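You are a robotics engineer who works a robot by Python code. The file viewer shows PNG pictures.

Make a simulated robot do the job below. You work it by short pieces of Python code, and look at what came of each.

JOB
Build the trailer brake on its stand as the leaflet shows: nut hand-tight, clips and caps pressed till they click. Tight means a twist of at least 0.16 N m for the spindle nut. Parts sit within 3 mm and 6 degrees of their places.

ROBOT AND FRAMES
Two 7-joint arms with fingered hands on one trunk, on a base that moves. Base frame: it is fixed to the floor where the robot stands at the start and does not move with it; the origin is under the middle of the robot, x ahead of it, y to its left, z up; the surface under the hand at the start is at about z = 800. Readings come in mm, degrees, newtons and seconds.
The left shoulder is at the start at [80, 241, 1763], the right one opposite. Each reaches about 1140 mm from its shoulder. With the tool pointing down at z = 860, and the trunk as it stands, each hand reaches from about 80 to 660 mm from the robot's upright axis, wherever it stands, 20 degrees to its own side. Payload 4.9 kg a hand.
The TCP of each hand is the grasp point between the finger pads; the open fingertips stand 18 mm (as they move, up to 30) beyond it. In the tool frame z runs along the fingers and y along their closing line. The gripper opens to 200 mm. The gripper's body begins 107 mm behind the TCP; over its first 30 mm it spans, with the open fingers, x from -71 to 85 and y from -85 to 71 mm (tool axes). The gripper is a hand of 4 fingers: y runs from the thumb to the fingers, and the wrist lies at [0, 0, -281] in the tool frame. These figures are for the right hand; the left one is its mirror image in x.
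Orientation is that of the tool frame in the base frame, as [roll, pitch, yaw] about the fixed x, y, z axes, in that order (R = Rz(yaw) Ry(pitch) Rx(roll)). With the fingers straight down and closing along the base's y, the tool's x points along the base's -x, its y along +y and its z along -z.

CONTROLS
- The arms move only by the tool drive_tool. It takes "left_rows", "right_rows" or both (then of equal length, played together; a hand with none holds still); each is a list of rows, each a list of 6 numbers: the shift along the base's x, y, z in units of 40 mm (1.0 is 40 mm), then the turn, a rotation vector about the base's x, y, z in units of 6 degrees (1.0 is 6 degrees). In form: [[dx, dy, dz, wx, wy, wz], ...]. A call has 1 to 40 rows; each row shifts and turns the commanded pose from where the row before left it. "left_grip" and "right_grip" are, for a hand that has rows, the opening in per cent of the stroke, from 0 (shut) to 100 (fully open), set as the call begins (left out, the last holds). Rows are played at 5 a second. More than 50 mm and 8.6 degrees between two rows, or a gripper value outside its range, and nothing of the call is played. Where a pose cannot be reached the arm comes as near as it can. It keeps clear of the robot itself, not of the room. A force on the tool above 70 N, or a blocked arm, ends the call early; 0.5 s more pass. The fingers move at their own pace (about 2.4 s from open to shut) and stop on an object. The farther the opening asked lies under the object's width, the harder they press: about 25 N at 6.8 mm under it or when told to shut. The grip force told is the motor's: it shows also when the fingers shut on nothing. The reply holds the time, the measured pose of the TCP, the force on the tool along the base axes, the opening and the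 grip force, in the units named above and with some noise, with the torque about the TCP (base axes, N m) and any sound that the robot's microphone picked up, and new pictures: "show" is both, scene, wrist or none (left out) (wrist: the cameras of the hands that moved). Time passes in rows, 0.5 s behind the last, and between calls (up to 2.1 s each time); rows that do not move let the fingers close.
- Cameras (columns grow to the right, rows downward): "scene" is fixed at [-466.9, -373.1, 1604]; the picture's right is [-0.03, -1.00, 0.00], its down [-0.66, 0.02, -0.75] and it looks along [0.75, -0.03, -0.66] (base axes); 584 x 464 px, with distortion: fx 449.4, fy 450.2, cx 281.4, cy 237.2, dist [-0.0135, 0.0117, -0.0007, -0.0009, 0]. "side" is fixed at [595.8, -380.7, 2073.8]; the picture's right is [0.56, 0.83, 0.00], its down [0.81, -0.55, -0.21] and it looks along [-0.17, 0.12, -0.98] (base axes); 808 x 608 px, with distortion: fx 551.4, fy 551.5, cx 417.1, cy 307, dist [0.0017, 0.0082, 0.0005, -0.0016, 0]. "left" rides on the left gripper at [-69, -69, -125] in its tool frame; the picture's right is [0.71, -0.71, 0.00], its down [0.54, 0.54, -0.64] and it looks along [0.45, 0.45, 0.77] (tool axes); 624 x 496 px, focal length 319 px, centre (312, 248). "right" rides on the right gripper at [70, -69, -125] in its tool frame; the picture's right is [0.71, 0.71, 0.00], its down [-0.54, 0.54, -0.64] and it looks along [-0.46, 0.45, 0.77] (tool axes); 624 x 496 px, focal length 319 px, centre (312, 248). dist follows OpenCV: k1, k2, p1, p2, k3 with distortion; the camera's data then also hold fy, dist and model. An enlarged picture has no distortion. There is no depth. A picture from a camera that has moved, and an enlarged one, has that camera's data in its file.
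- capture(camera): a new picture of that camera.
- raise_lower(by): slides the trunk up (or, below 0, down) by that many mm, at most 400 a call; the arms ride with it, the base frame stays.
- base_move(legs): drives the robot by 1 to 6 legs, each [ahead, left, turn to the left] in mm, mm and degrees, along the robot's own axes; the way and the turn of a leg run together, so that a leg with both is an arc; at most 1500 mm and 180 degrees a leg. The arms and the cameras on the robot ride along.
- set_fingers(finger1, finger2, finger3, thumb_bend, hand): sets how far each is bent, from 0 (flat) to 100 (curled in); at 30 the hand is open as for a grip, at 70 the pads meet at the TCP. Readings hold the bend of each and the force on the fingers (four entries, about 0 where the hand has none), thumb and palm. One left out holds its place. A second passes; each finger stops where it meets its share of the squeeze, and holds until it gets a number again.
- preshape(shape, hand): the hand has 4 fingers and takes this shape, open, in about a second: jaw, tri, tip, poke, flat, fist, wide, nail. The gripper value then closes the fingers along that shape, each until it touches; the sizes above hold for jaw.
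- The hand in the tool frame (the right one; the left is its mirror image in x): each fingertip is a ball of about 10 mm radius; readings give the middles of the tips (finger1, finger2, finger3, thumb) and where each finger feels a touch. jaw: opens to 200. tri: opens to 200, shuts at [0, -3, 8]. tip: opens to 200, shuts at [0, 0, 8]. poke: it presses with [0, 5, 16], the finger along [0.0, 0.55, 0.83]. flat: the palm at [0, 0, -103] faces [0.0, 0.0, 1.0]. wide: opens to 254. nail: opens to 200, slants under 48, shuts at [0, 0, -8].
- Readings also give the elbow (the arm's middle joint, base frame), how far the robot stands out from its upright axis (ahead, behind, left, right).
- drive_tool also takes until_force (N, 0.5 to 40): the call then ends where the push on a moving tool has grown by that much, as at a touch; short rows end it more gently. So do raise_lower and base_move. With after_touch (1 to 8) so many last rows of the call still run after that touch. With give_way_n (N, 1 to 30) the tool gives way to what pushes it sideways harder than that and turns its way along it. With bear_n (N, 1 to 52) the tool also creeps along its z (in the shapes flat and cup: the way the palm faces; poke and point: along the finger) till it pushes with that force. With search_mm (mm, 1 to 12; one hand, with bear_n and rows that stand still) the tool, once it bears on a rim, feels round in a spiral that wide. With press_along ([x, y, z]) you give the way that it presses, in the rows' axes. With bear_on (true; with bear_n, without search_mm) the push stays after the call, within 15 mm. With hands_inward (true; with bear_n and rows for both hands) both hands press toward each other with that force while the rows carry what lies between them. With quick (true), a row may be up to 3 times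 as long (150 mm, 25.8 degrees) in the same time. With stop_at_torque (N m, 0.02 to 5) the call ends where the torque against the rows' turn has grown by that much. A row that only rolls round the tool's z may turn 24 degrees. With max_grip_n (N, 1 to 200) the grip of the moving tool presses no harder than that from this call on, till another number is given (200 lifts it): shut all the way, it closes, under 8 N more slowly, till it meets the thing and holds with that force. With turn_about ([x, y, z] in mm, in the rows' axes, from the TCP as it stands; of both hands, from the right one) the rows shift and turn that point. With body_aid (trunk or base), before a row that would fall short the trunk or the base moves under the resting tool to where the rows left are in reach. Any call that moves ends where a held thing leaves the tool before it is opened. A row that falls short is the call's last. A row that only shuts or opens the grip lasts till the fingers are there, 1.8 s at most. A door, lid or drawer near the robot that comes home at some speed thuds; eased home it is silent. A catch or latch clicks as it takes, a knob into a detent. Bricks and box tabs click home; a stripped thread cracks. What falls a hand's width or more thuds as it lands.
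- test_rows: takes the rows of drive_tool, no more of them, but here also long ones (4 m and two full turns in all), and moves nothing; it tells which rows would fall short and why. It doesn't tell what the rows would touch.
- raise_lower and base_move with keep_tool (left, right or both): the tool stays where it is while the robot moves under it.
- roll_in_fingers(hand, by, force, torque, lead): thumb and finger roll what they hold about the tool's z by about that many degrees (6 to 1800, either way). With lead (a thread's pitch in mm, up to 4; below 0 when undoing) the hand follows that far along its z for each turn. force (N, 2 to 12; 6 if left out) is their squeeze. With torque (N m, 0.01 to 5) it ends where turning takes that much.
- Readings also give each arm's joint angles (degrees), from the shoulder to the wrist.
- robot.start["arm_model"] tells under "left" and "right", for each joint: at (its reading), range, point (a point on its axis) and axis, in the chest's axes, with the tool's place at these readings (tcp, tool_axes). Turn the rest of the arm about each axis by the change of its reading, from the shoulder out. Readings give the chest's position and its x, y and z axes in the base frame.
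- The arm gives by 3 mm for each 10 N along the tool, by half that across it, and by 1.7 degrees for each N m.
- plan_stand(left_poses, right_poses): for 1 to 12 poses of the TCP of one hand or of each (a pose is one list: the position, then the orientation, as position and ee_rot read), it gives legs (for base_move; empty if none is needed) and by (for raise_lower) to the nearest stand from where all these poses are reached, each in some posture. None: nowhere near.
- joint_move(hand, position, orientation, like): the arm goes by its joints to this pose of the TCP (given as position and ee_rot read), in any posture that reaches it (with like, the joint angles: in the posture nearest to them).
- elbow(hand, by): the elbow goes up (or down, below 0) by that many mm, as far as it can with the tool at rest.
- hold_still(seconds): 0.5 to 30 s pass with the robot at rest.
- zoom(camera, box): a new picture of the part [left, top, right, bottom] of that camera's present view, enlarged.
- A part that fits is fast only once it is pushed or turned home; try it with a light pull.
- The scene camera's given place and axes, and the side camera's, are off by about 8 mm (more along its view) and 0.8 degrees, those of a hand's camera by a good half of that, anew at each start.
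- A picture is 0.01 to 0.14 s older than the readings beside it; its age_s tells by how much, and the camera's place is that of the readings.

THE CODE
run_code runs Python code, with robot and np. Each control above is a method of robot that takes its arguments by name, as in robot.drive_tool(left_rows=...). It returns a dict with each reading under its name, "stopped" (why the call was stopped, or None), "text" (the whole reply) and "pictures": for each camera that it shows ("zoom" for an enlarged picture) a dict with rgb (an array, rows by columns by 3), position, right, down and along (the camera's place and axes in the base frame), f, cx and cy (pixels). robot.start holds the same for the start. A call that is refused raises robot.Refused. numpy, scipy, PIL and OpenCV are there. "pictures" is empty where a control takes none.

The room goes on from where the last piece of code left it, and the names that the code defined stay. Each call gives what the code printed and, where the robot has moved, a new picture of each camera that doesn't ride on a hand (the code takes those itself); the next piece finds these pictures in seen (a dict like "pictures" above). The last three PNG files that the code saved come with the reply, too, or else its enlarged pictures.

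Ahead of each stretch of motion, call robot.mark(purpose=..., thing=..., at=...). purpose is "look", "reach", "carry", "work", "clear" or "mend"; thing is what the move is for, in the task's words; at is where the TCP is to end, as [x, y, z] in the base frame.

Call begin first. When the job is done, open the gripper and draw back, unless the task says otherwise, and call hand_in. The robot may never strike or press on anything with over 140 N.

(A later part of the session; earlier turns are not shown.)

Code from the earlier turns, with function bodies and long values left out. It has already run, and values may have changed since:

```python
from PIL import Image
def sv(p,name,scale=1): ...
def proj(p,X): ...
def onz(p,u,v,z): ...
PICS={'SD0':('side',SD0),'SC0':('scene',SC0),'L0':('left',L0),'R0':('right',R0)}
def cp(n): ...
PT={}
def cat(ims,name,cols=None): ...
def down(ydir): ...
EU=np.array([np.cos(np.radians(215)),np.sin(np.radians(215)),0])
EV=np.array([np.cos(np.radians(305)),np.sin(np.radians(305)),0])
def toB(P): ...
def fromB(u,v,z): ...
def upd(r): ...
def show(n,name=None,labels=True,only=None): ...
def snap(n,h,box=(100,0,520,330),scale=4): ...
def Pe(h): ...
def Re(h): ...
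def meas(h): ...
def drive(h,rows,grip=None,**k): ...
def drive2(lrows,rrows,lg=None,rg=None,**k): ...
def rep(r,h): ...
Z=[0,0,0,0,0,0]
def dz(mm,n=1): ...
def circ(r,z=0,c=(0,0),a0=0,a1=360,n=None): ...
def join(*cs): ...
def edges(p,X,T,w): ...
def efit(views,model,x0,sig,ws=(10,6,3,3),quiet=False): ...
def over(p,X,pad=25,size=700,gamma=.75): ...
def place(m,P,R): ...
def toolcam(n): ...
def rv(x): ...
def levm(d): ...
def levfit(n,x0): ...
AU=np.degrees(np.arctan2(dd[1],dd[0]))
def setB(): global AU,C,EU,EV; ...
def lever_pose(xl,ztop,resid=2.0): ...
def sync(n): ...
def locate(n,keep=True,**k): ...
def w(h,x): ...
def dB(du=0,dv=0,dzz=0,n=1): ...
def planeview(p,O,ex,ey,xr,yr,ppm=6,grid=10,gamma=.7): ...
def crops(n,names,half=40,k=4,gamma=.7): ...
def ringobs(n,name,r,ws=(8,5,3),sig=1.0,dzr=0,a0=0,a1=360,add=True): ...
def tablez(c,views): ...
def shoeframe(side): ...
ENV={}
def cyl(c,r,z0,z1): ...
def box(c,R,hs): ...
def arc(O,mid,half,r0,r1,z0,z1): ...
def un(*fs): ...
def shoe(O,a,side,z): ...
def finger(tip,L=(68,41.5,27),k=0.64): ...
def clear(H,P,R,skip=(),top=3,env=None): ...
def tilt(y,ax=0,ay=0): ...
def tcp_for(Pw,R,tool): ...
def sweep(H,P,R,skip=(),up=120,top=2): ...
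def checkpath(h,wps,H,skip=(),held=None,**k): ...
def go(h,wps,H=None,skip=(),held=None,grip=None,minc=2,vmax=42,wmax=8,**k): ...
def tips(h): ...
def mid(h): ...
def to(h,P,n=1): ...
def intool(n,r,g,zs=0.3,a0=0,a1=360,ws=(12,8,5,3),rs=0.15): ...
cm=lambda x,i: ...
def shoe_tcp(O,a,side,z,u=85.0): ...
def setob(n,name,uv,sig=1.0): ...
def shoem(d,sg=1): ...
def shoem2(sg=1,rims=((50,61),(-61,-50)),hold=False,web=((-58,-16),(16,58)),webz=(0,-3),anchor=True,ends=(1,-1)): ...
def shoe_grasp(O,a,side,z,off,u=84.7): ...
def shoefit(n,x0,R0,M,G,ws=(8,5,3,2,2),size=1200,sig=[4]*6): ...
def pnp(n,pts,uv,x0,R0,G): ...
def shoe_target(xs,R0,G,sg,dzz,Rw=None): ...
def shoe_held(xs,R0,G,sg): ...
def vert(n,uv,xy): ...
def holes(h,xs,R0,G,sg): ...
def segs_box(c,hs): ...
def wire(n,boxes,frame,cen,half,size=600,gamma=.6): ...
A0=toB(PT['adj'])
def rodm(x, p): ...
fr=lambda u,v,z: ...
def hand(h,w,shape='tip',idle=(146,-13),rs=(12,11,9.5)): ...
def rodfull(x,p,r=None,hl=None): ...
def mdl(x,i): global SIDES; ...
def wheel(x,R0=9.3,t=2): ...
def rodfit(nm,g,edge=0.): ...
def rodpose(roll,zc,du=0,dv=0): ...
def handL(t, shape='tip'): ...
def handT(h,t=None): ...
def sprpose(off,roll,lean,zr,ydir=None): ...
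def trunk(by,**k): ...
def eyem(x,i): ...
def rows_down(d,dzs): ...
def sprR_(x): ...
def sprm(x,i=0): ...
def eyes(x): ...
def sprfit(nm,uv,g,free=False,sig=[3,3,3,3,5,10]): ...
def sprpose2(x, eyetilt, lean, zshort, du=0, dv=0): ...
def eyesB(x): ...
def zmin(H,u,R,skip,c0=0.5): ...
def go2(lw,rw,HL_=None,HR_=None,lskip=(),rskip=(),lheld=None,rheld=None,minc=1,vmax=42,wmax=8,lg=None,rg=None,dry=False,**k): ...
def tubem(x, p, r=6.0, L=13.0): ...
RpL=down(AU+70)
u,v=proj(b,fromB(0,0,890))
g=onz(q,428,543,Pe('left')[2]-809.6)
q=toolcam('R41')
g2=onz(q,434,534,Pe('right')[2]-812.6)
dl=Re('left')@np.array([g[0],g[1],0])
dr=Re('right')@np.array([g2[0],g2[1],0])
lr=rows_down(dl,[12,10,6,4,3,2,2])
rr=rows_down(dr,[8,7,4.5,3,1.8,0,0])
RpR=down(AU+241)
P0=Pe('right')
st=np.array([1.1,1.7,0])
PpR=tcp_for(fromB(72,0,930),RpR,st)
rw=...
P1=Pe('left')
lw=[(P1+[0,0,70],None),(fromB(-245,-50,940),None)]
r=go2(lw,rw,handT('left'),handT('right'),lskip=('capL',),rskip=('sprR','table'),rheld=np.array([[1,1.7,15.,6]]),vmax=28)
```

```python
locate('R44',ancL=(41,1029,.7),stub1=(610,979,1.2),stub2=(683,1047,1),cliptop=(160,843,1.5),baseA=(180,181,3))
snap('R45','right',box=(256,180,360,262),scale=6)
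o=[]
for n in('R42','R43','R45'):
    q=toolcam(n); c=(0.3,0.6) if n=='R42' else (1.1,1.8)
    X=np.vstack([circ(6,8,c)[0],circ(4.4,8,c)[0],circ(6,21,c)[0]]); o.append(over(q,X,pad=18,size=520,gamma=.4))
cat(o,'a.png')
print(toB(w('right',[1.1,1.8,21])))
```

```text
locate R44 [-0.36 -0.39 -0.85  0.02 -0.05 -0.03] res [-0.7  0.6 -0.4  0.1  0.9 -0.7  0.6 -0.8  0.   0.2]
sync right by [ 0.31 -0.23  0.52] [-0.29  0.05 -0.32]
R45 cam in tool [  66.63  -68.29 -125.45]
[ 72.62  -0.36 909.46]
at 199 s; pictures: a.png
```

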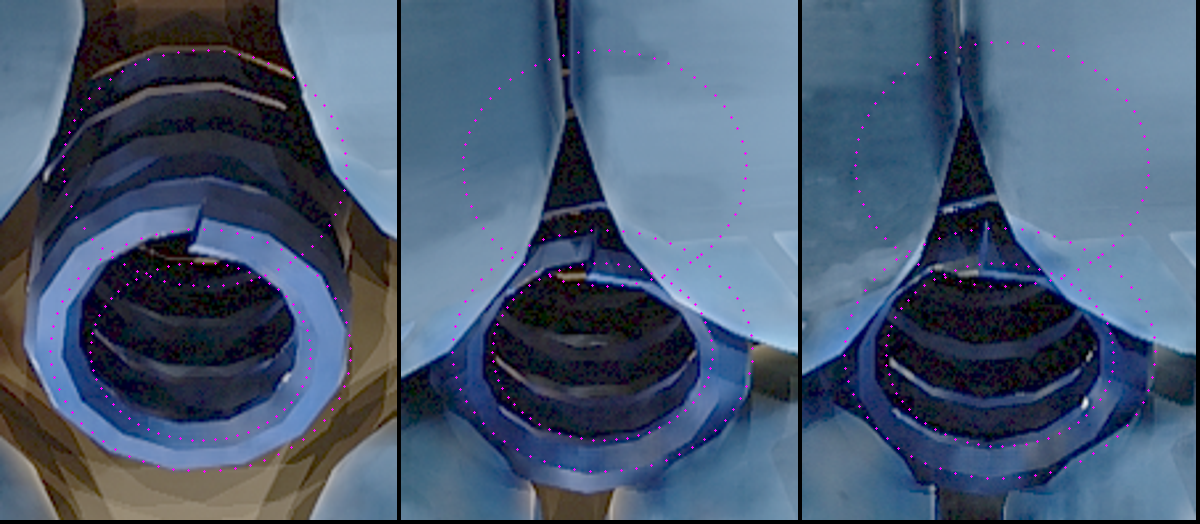

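```python
z0=Pe('right')[2]
r=drive('right',dB(-0.4,0,-3,1)+dz(-7.5,4),until_force=1.5)
print(Pe('right')[2]-z0)
snap('R46','right',box=(256,180,360,262),scale=6)
q=toolcam('R46'); c=(.7,1.6); X=np.vstack([circ(6,8,c)[0],circ(4.4,8,c)[0],circ(6,21,c)[0]]); over(q,X,pad=18,size=520,gamma=.4).save('a.png')
```

```text
right t=201.0 P [ 294.2 -355.   920.2] rot [-179.8, -0.3, -174.3] F [0.8, 0.3, 0.5] T [-0.02, -0.01, 0.01] w 5.8 gf 3.1 ff [1.6, 1.5, 1.0, 0.1, 1.9, 0.0] 
    q [21.8, -12.9, -26.7, 106.4, -6.0, -94.7, -146.4] tips [[15.9, 0.2, 8.1], [-0.1, 17.0, 9.3], [-13.7, 0.1, 8.2], [0.8, -12.9, 7.6]] chest 1652.1
STOPPED stopped in row 5 (right hand): the force on the tool changed by as much as was asked; the commanded pose now lies on the row's line, as far along as the tool got
   | left_touch: [-, [-1.8, 7.9, -6.8], -, [-0.9, -7.9, -6.8]] | right_touch: [[9.4, 0.3, 10.4], [2.0, 8.5, 8.2], [-5.8, 1.5, 7.6], [0.7, -6.2, 10.5]] | right joints allow a turn about the tool's z of: [360.0, -30.0] | stopped in row 5 (right hand): the force on the tool changed by as much as was asked; the commanded pose now lies on the row's line, as far along as the tool got
   est right [ 293.7  -354.99  920.76] meas [ 293.7  -354.99  920.76] rot err [0.08 0.15 0.14]
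-9.704998694739857
R46 cam in tool [  70.64  -69.23 -125.89]
at 201 s; pictures: scene, side, a.png
```

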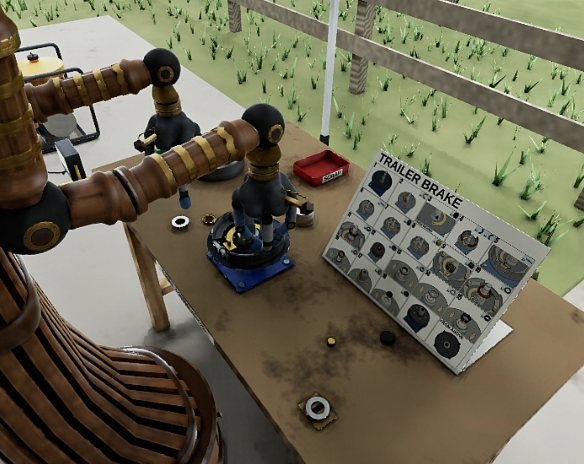

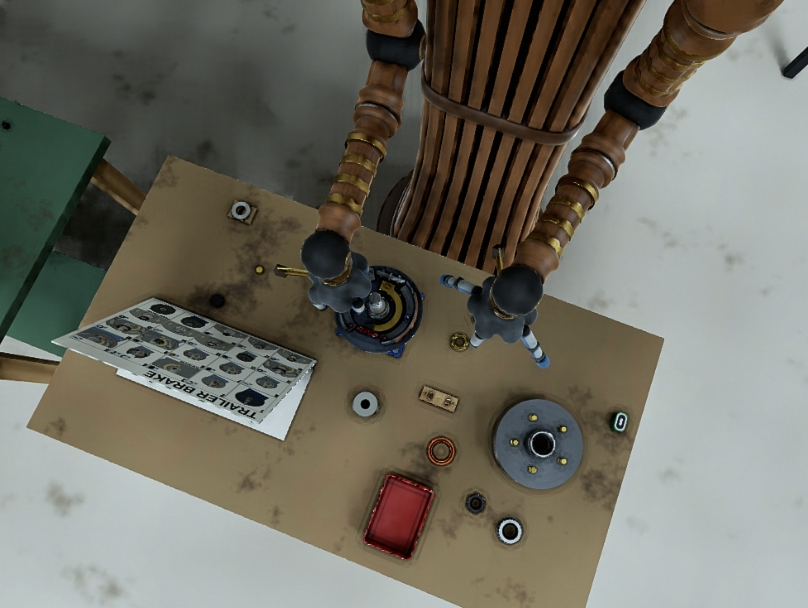

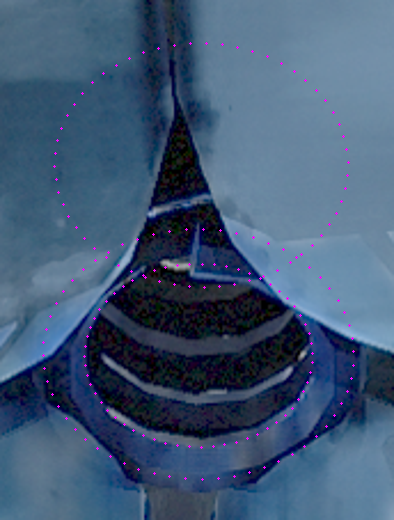

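```python
robot.mark(purpose='clear',thing='hold-down spring (right)',at=fromB(90,0,960).round().tolist())
r=upd(robot.set_fingers(hand='right',finger1=65,finger2=64.5,finger3=66,thumb_bend=66)); rep(r,'right')
snap('R47','right',box=(240,150,380,290),scale=5); I=Image.fromarray((255*(cp('R47')['rgb']/255)**.55).astype(np.uint8)); I.save('a.png')
```

```text
right t=201.9 P [ 294.  -355.2  920.1] rot [-179.8, -0.1, -174.4] F [0.5, 1.1, 0.1] T [-0.01, -0.02, -0.01] w 12.2 gf 0.0 ff [0.0, 0.1, 0.0, 0.0, 0.2, 0.0] 
    q [21.8, -12.9, -26.7, 106.4, -6.0, -94.7, -146.4] tips [[19.7, 0.1, 8.5], [-0.4, 21.2, 8.8], [-17.9, 0.0, 8.0], [0.4, -18.2, 8.0]] chest 1652.1
   | left_mean force: [0.27, -0.02, -0.21] | left_touch: [-, [-1.3, 8.2, -6.7], -, [-0.9, -8.7, -7.1]] | right_mean force: [0.16, 0.36, 0.18]
R47 cam in tool [  70.18  -69.34 -126.14]
at 202 s; pictures: scene, side, a.png
```

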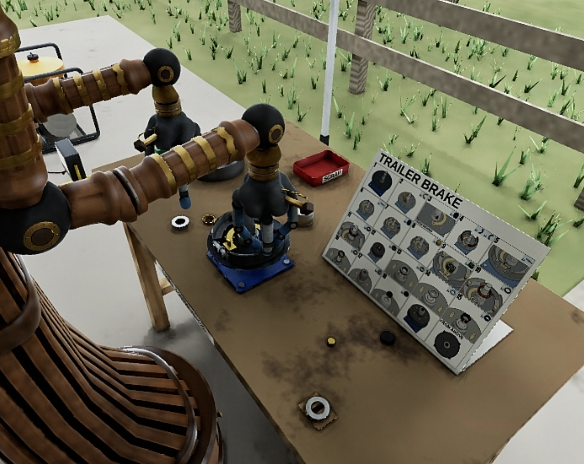

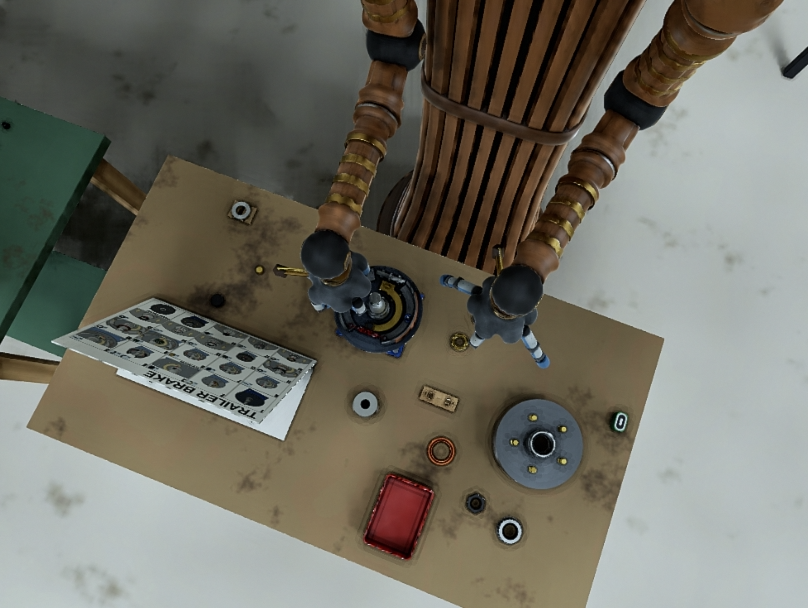

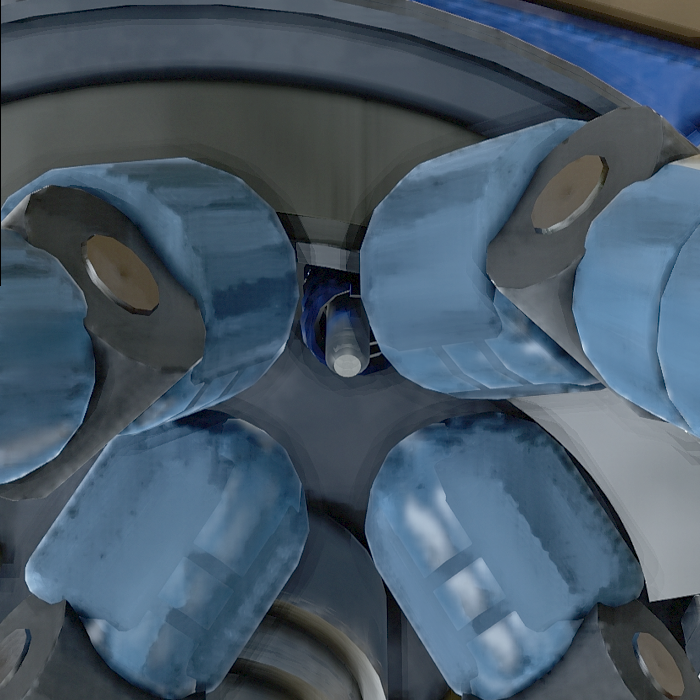

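```python
ENV['sprR']=cyl(fromB(72,0,0),6.2,881.8,895)
RC=None
def capm(x,i=0,full=False):
    R=rv([x[3],x[4],0]); rt=x[5]
    return place(join(circ(rt,0,a0=A0,a1=A1,n=50),circ(x[6],x[7],a0=B0,a1=B1,n=16)),np.array(x[:3]),R)
# calibrate on the bench picture
A0,A1,B0,B1=0,360,170,280
q=toolcam('L29'); g=onz(q,391,392,-7.6)
x=efit([q],capm,[*g,0,0,7.0,7.8,10],[2,2,.01,.01,.01,.5,.5,1],ws=(6,4,3)); I0=over(q,capm(x)[0],pad=25,size=500); CAPD=x[5:8].copy()
snap('L31','left',box=(255,190,359,272),scale=6); q=toolcam('L31')
A0,A1,B0,B1=-40,240,170,230
g=onz(q,354,353,-8)
CX=efit([q],capm,[*g,0,0,*CAPD],[2,2,.8,4,4,.002,.002,.002],ws=(6,4,3)); I1=over(q,capm(CX)[0],pad=25,size=500)
cat([I0,I1],'a.png')
```

```text
fit [ 0.16 -0.79 -7.6   0.    0.    7.06  8.08  9.9 ] med res 0.18
L31 cam in tool [ -69.01  -69.75 -124.04]
fit [-0.5   1.3  -6.56  0.09  0.38  7.06  8.08  9.9 ] med res 0.08
at 202 s; pictures: a.png
```

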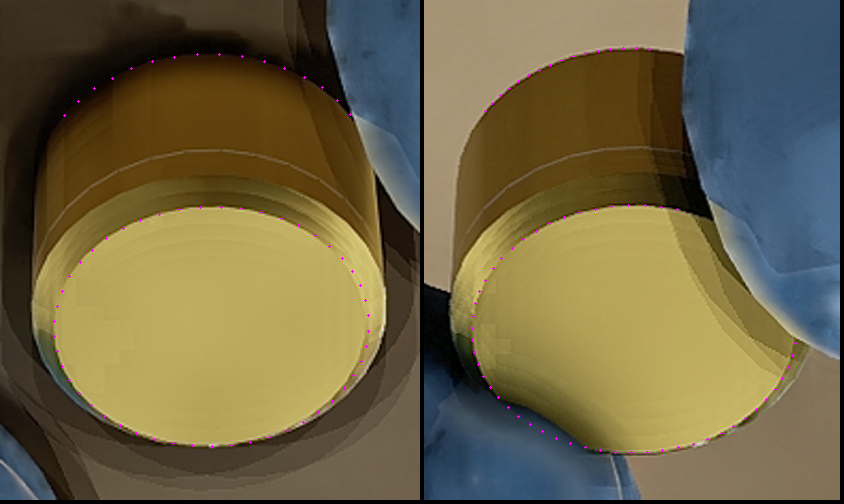

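```python
robot.mark(purpose='carry',thing='hold-down cap (left)',at=fromB(-72,0,903).round().tolist())
cb=np.array([-1.1,0.5,2.1])
PpL=tcp_for(fromB(-72,0,909.5),RpL,cb)
lw=[(fromB(-150,-28,945),None),(fromB(-85,-5,940),None),(PpL+[0,0,12],RpL),(PpL,None)]
RgR=down(AU+110); P0=Pe('right')
rw=[(P0+[0,0,25],None),(fromB(130,0,955),down(AU+215)),(np.array([*PT['capR'][:2],900.]),RgR,-105)]
r=go2(lw,rw,handT('left'),handT('right'),rskip=('shoeR',),lheld=np.array([[-1,.5,-3.,5]]),vmax=34,wmax=8.3)
snap('L32','left',box=(190,130,440,370),scale=5); show('L32','a.png',only=['ancL','ancR','holdL','holdR','cliptop','stub1','stub2','dust','seal'])
snap('SC11','scene',box=(int(u)-48,int(v)-38,int(u)+48,int(v)+38),scale=6); sv(PICS['SC11'][1],'b.png',1.6)
```

```text
path 8 rows [(5.5, 'holdL', 'held', 7), (7.8, 'shoeR', 'an', 7), (8.1, 'shoeL', 'thn', 7), (11.3, 'spindle', 'a', 7)]
path 19 rows [(9.9, 'holdR', 'f2', 0), (12.3, 'spindle', 'b', 0), (12.9, 'sprR', 'f2n', 0), (31.1, 'plate', 'an', 0)]
hands apart 150 19 rows every row is in reach
left t=206.3 P [ 411.  -271.4  911.4] rot [-179.8, 0.1, 14.9] F [-0.2, 0.2, -1.2] T [0.02, -0.05, 0.01] w 12.2 gf 3.1 ff [0.0, 2.3, 0.1, 0.0, 2.3, 0.0] 
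    q [-9.8, -1.1, -25.9, 95.1, -0.4, -94.2, 15.1] tips [[-130.0, -0.1, -2.4], [-0.3, 15.7, -8.6], [133.7, -0.3, -2.6], [-0.3, -16.3, -8.1]] chest 1653.9
right t=206.3 P [ 100.8 -492.7  898.4] rot [-179.9, -0.2, 55.2] F [-0.2, -1.0, -0.9] T [0.02, 0.0, 0.03] w 14.0 gf 0.0 ff [0.0, 0.1, 0.0, 0.1, 0.1, 0.0] 
    q [47.3, -8.1, -19.9, 100.1, -2.7, -92.5, -47.5] tips [[22.8, -0.5, 8.2], [0.3, 24.9, 8.0], [-18.7, 0.1, 8.5], [0.1, -18.9, 8.8]] chest 1653.9
   | left_touch: [-, [-1.1, 8.1, -6.9], -, [-1.6, -8.1, -6.8]] | left joints allow a turn about the tool's z of: [180.0, -150.0] | right joints allow a turn about the tool's z of: [240.0, -120.0]
   est left [ 410.95 -270.49  911.58] meas [ 410.38 -271.03  911.55] rot err [0.13 0.08 0.04]
   est right [ 101.57 -491.41  899.08] meas [ 101.66 -491.36  898.84] rot err [ 0.21 -0.03  0.34]
L32 cam in tool [ -70.55  -70.58 -125.03]
at 206 s; pictures: scene, side, a.png, b.png
```

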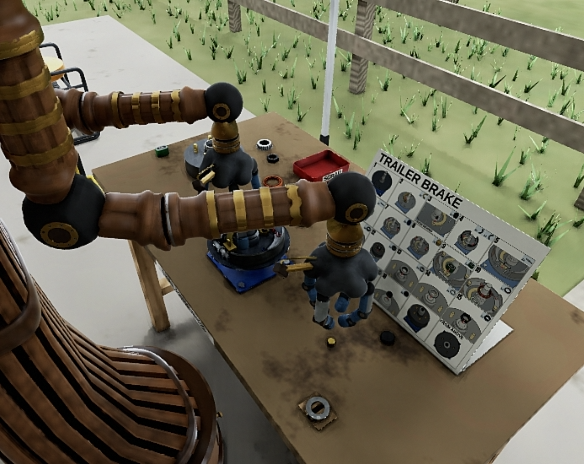

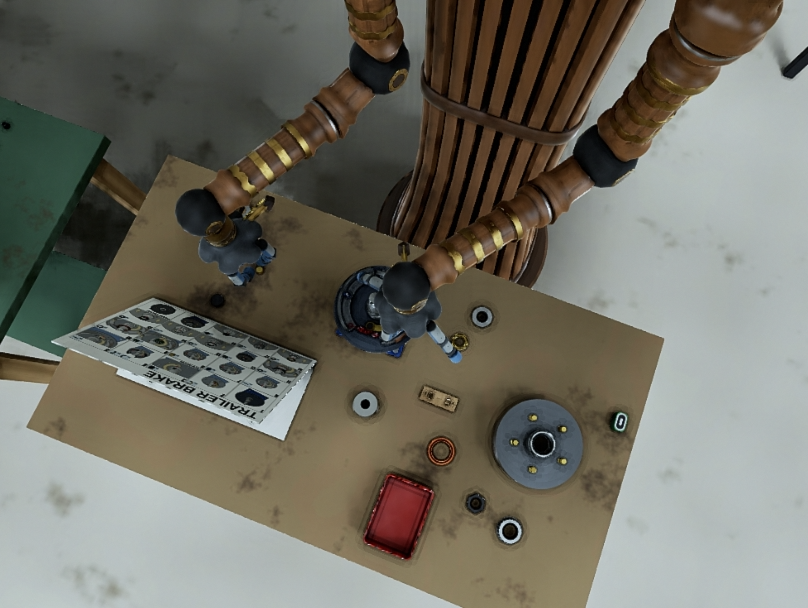

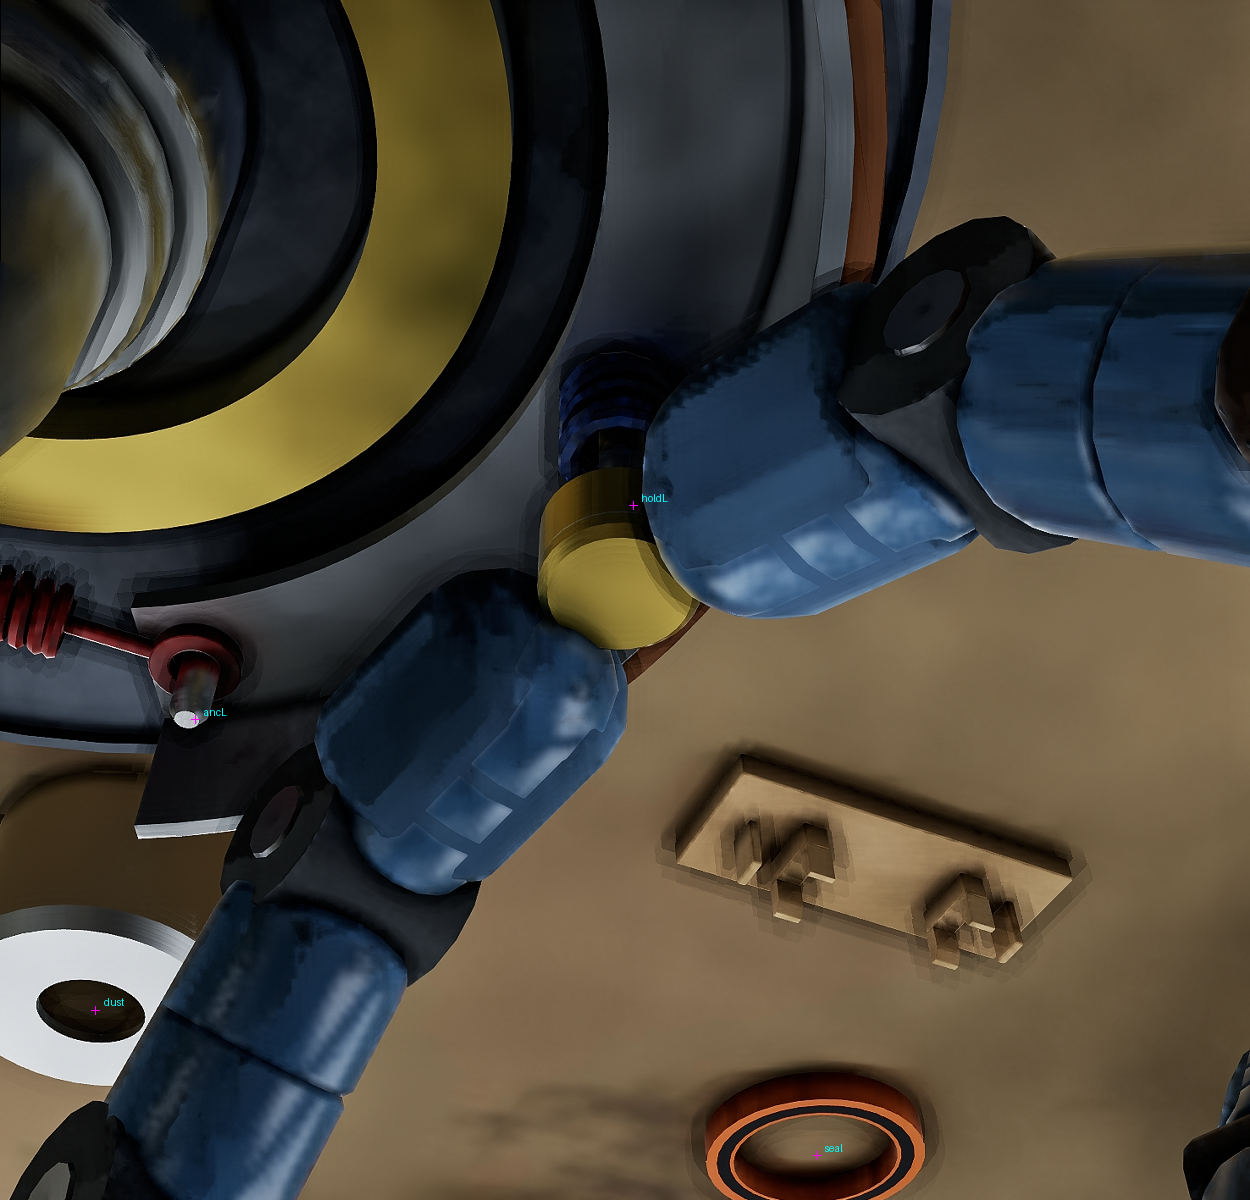

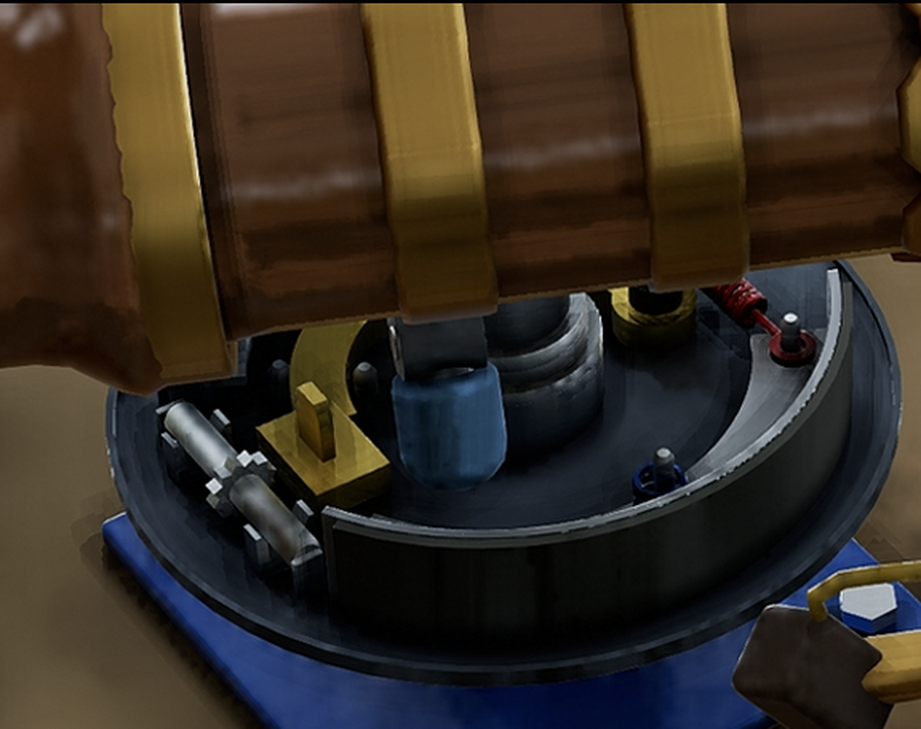

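```python
snap('L33','left',box=(100,10,440,370),scale=4)
names=['ancL','stub1','stub2','dust','cliptop','seal']
print(proj(cp('L33'),np.array([PT[k] for k in names])))
cat(crops('L33',names,half=45,k=4,gamma=.55),'a.png',cols=3)
```

```text
L33 cam in tool [ -70.55  -70.58 -125.03]
[[ 516.62 1055.82]
 [ 586.24  453.14]
 [ 740.62  366.07]
 [ 436.44 1288.36]
 [ 275.86  886.03]
 [1013.71 1404.79]]
at 206 s; pictures: a.png
```

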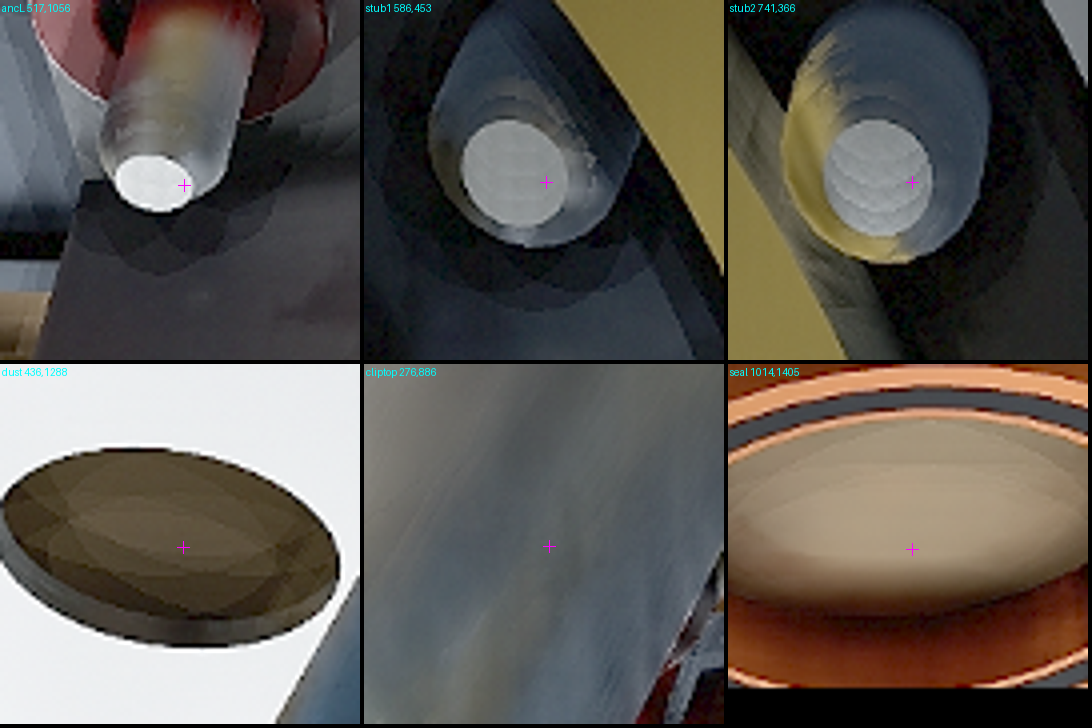

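```python
locate('L33',ancL=(508.75,1055.5,.5),stub1=(578,450.5,.7),stub2=(732,364.75,.7),dust=(432.5,1288.5,2))
q=toolcam('L32'); g=onz(q,621,593,-7.8)
x=efit([q],capm,[*g,0,0,*CAPD],[2,2,.01,4,4,.002,.002,.002],ws=(6,4,3))
print('cap bottom',toB(w('left',x[:3]+rv([x[3],x[4],0])@[0,0,9.9])))
print('pin px',proj(cp('L32'),PT['holdL']-[0,0,6]))
```

```text
locate L33 [ 0.87  0.1   0.32  0.01  0.06 -0.05] res [ 0.6 -0.2 -0.6  1.1  0.2 -0.9 -0.8 -0.1]
sync left by [-0.45  0.6  -0.08] [0.1  0.02 0.11]
fit [-1.25  0.54 -7.8   0.95  0.76  7.06  8.08  9.9 ] med res 0.21
cap bottom [-71.26  -0.77 909.4 ]
pin px [632.13 471.93]
at 206 s; pictures: none, as the robot has not moved
```

```python
z0=Pe('left')[2]
r=drive2(dB(-0.65,0.7,-2.5,1)+dz(-7.6,5),dz(-28,6),rg=13,until_force=1.5)
print(Pe('left')[2]-z0)
snap('L34','left',box=(240,160,390,300),scale=5); show('L34','a.png',only=['x'])
snap('SC12','scene',box=(int(u)-48,int(v)-38,int(u)+48,int(v)+38),scale=6); sv(PICS['SC12'][1],'b.png',1.6)
```

```text
left t=208.2 P [ 412.  -270.   902.7] rot [-179.8, 0.1, 14.9] F [0.7, -0.1, 0.2] T [0.04, 0.01, -0.02] w 13.0 gf 3.3 ff [0.0, 2.6, 0.0, 0.0, 3.0, 0.0] 
    q [-9.8, -1.1, -25.8, 93.9, -0.4, -93.0, 15.0] tips [[-130.7, -0.1, -1.8], [0.1, 14.9, -8.8], [133.7, -0.3, -2.6], [-0.3, -16.3, -8.1]] chest 1653.9
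right t=208.2 P [ 100.4 -492.9  874.1] rot [-179.9, -0.2, 55.3] F [0.7, 0.4, -0.4] T [-0.02, -0.01, -0.03] w 25.8 gf 6.2 ff [0.0, 0.1, 0.0, 0.0, 0.1, 0.1] 
    q [47.0, -7.7, -19.6, 96.3, -2.5, -89.0, -47.4] tips [[138.8, -0.2, -7.0], [0.0, 18.0, -10.7], [-140.3, -0.4, -8.3], [0.0, -22.5, -9.9]] chest 1653.9
STOPPED stopped in row 6 (left hand): the force on the tool changed by as much as was asked; the commanded pose now lies on the row's line, as far along as the tool got
   | left_touch: [-, [-1.1, 7.4, -8.0], -, [-1.2, -8.5, -4.6]] | left joints allow a turn about the tool's z of: [180.0, -150.0] | right joints allow a turn about the tool's z of: [220.0, -120.0] | stopped in row 6 (left hand): the force on the tool changed by as much as was asked; the commanded pose now lies on the row's line, as far along as the tool got
   est left [ 411.78 -270.17  902.97] meas [ 411.78 -270.17  902.97] rot err [ 0.03  0.08 -0.08]
   est right [ 101.29 -492.11  874.35] meas [ 101.29 -492.11  874.35] rot err [0.11 0.   0.44]
-8.53036424637321
L34 cam in tool [ -69.96  -69.29 -125.34]
at 208 s; pictures: scene, side, a.png, b.png
```

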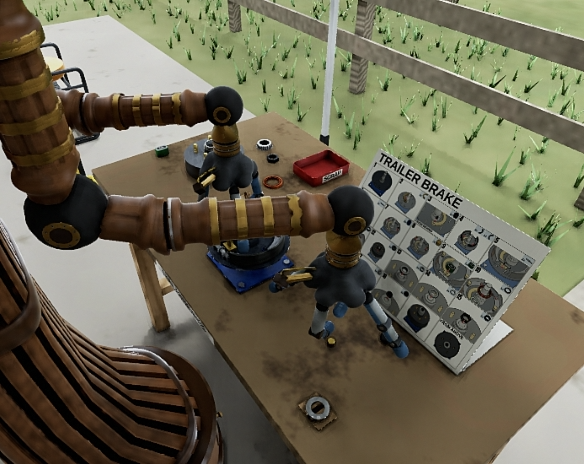

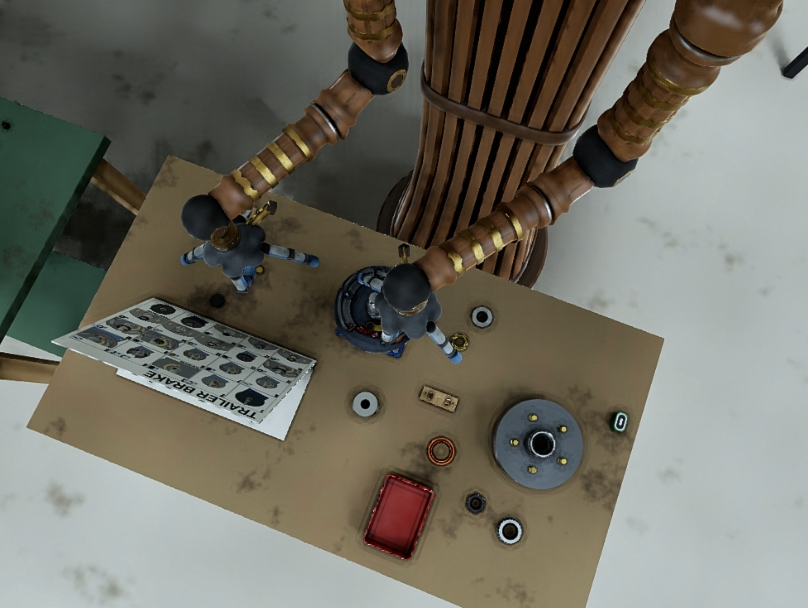

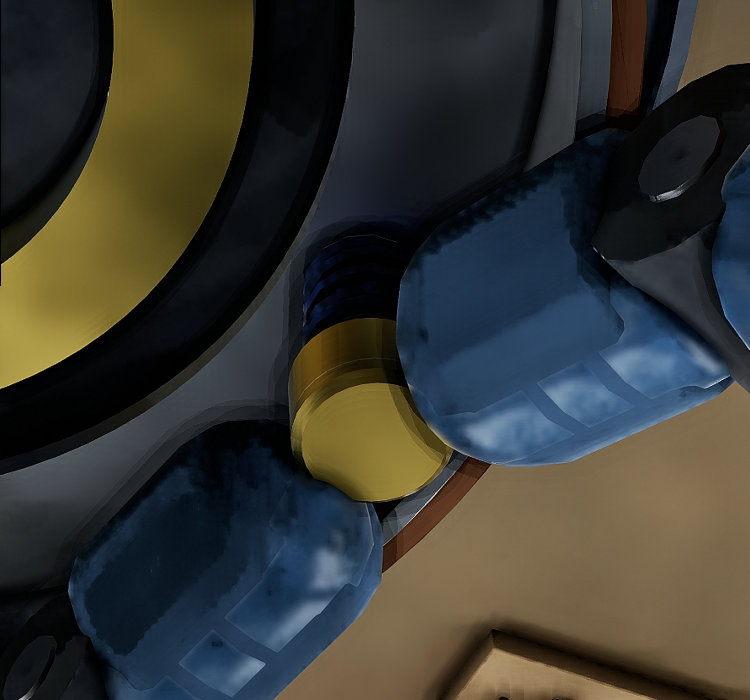

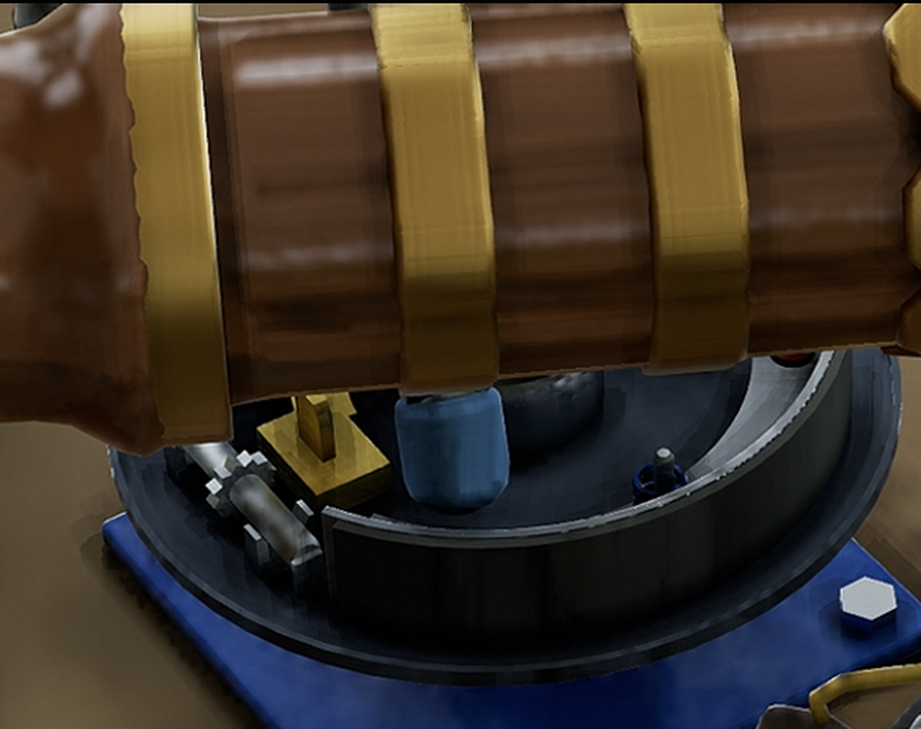

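```python
r=drive2([Z]*3,to('right',[*PT['capR'][:2],838],3),lg=11.5,max_grip_n=200)
snap('L35','left',box=(240,160,390,300),scale=5); show('L35','a.png',only=['holdL'])
snap('R48','right',box=(230,100,400,270),scale=5); show('R48','b.png',only=['capR'])
```

```text
left t=209.3 P [ 411.9 -270.1  902.6] rot [-179.8, 0.1, 14.9] F [0.7, -0.1, 0.8] T [0.02, 0.0, 0.0] w 23.5 gf 0.1 ff [0.1, 0.0, 0.1, 0.0, 0.2, 0.0] 
    q [-9.8, -1.1, -25.8, 93.9, -0.4, -93.0, 15.0] tips [[-130.7, -0.1, -1.8], [-0.5, 18.6, -9.4], [133.7, -0.3, -2.6], [-0.2, -22.7, -8.0]] chest 1653.9
right t=209.3 P [ 101.9 -490.7  837.4] rot [-179.8, -0.2, 55.3] F [1.0, -0.2, 0.6] T [0.02, -0.03, 0.01] w 25.8 gf 0.0 ff [0.0, 0.1, 0.1, 0.1, 0.0, 0.0] 
    q [46.5, -6.9, -19.3, 90.4, -2.3, -83.9, -47.0] tips [[146.0, 0.7, -13.0], [0.6, 22.9, -8.4], [-146.3, 0.2, -13.6], [0.0, -23.1, -8.3]] chest 1653.9
   | left joints allow a turn about the tool's z of: [180.0, -150.0] | right joints allow a turn about the tool's z of: [220.0, -120.0]
   est left [ 411.74 -270.22  902.95] meas [ 411.68 -270.28  902.92] rot err [ 0.03  0.08 -0.08]
   est right [ 101.4  -491.2   837.74] meas [ 101.65 -490.65  837.41] rot err [ 0.08  0.04 -0.02]
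L35 cam in tool [ -69.96  -69.29 -125.44]
R48 cam in tool [  69.42  -69.97 -124.71]
at 209 s; pictures: scene, side, a.png, b.png
```

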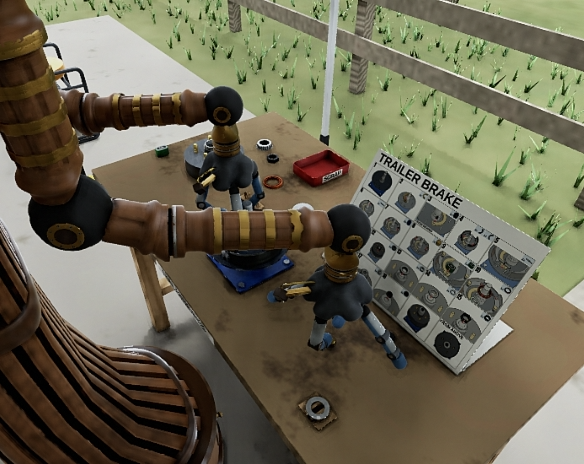

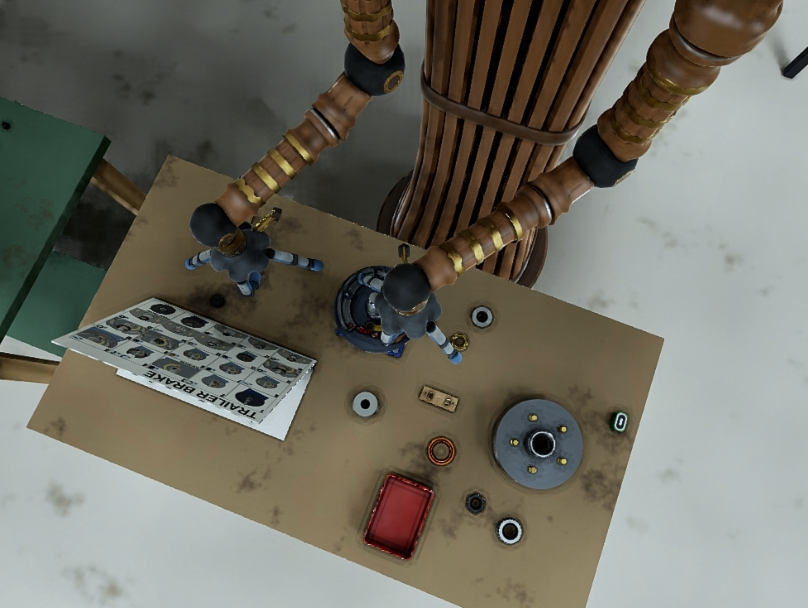

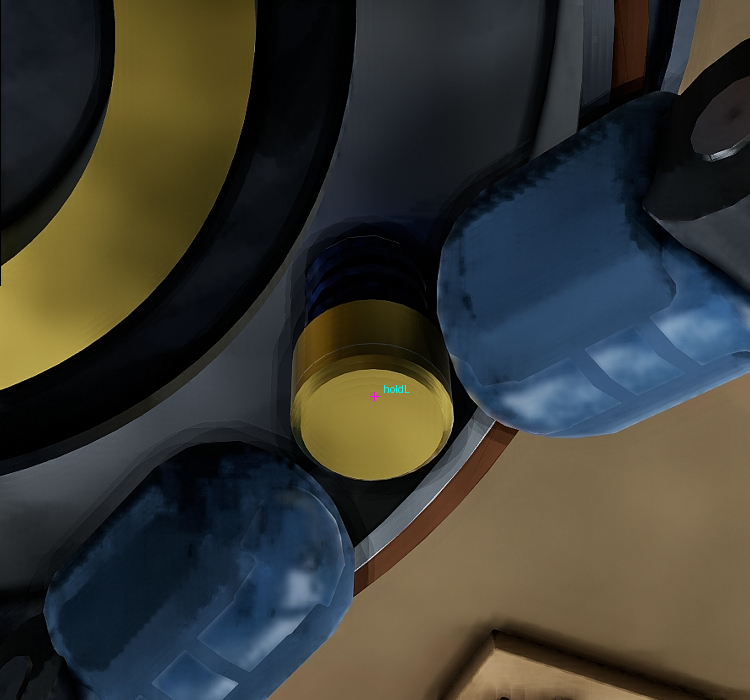

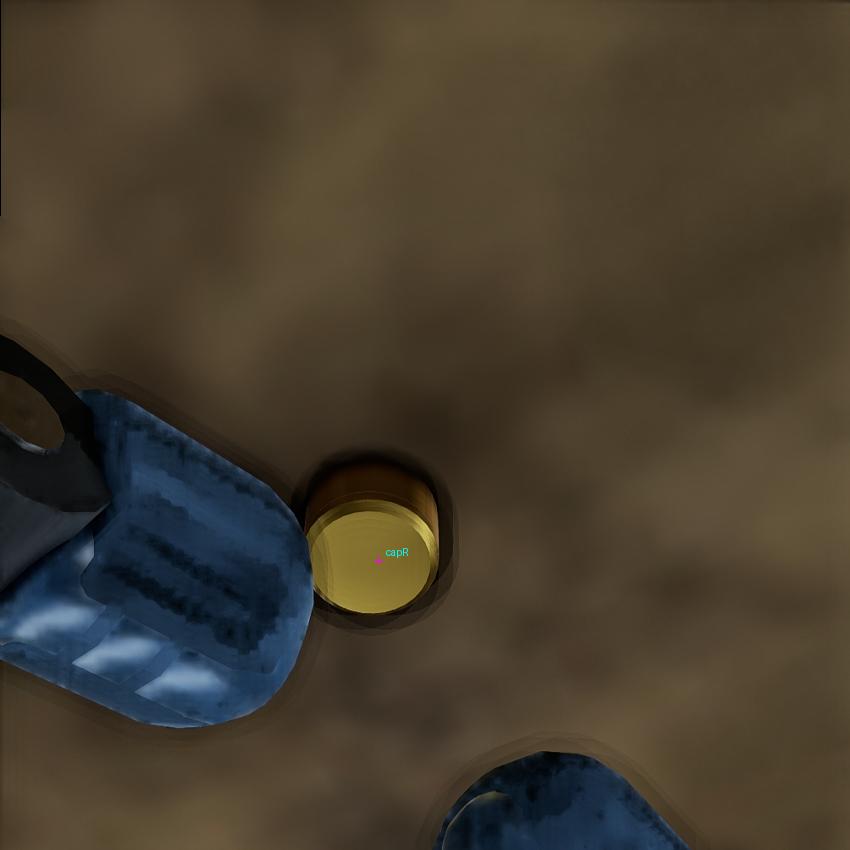

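```python
q=toolcam('R48'); g=onz(q,371,562,Pe('right')[2]-809.4); print('cap in tool',g)
dr=Re('right')@np.array([g[0],g[1],0])
robot.mark(purpose='reach',thing='hold-down cap (right)',at=[*np.round(PT['capR'][:2]).tolist(),801])
lr=dz(11,4)+[Z]*3; lr[2]=[-0.6/40,0,lr[2][2],0,0,0]
r=drive2(lr,rows_down(dr,[12,10,6,4,3,2,2]),until_force=2.5)
snap('R49','right',box=(240,170,390,310),scale=5); show('R49','a.png',only=['capR'])
r=drive('right',[Z]*4,grip=0,max_grip_n=6,bear_n=3)
snap('R50','right',box=(240,170,390,310),scale=5); show('R50','b.png',only=['capR'])
```

```text
cap in tool [-1.63 -0.04 28.34]
left t=212.1 P [ 410.5 -271.2  913.3] rot [-179.8, 0.1, 14.9] F [-0.1, 0.2, -0.6] T [-0.03, -0.03, 0.04] w 23.3 gf 0.0 ff [0.0, 0.0, 0.0, 0.1, 0.1, 0.0] 
    q [-9.8, -1.1, -25.8, 95.4, -0.4, -94.5, 15.1] tips [[-145.6, 0.0, -12.9], [0.1, 21.6, -8.4], [142.8, -0.1, -11.3], [-0.2, -22.7, -8.0]] chest 1653.9
right t=212.1 P [ 100.3 -492.8  801.5] rot [-179.9, -0.2, 55.3] F [-0.3, -0.9, 0.6] T [0.01, -0.03, 0.01] w 25.7 gf 0.0 ff [0.0, 0.3, 0.0, 0.0, 0.1, 0.0] 
    q [46.0, -5.5, -19.1, 84.0, -1.8, -78.9, -46.5] tips [[146.0, 0.7, -13.0], [-0.4, 21.7, -7.6], [-146.3, 0.2, -13.6], [-1.0, -21.9, -8.1]] chest 1653.9
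STOPPED stopped in row 7 (right hand): the force on the tool changed by as much as was asked; the commanded pose now lies on the row's line, as far along as the tool got
   | left joints allow a turn about the tool's z of: [180.0, -150.0] | right joints allow a turn about the tool's z of: [220.0, -120.0] | stopped in row 7 (right hand): the force on the tool changed by as much as was asked; the commanded pose now lies on the row's line, as far along as the tool got
   est left [ 410.35 -270.9   914.06] meas [ 410.35 -270.9   914.06] rot err [ 0.05  0.08 -0.13]
   est right [ 100.46 -493.04  801.81] meas [ 100.46 -493.04  801.81] rot err [ 0.06 -0.03 -0.03]
R49 cam in tool [  69.33  -68.84 -125.44]
right t=213.9 P [ 101.  -493.8  803.7] rot [-179.9, -0.1, 55.3] F [0.5, 0.4, 7.3] T [-0.01, 0.02, -0.02] w 12.4 gf 6.2 ff [3.8, 4.3, 3.9, 0.0, 4.3, 0.1] 
    q [46.0, -5.5, -19.1, 84.2, -1.8, -79.0, -46.5] tips [[135.2, -0.5, -5.6], [0.2, 15.8, -8.6], [-133.7, 0.1, -5.4], [-0.2, -15.4, -7.7]] chest 1654.0
   | left_mean force: [0.09, -0.12, -0.22] | right_mean force: [-0.15, 0.08, 4.51] | right_touch: [[134.4, 0.4, 2.0], [1.4, 7.5, -7.9], [-133.7, -0.1, 3.7], [1.9, -7.9, -7.2]] | right joints allow a turn about the tool's z of: [220.0, -120.0]
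   est right [ 100.4  -492.85  803.51] meas [ 100.4  -492.85  803.51] rot err [-0.02 -0.    0.02]
R50 cam in tool [  70.19  -71.66 -124.45]
at 214 s; pictures: scene, side, a.png, b.png
```

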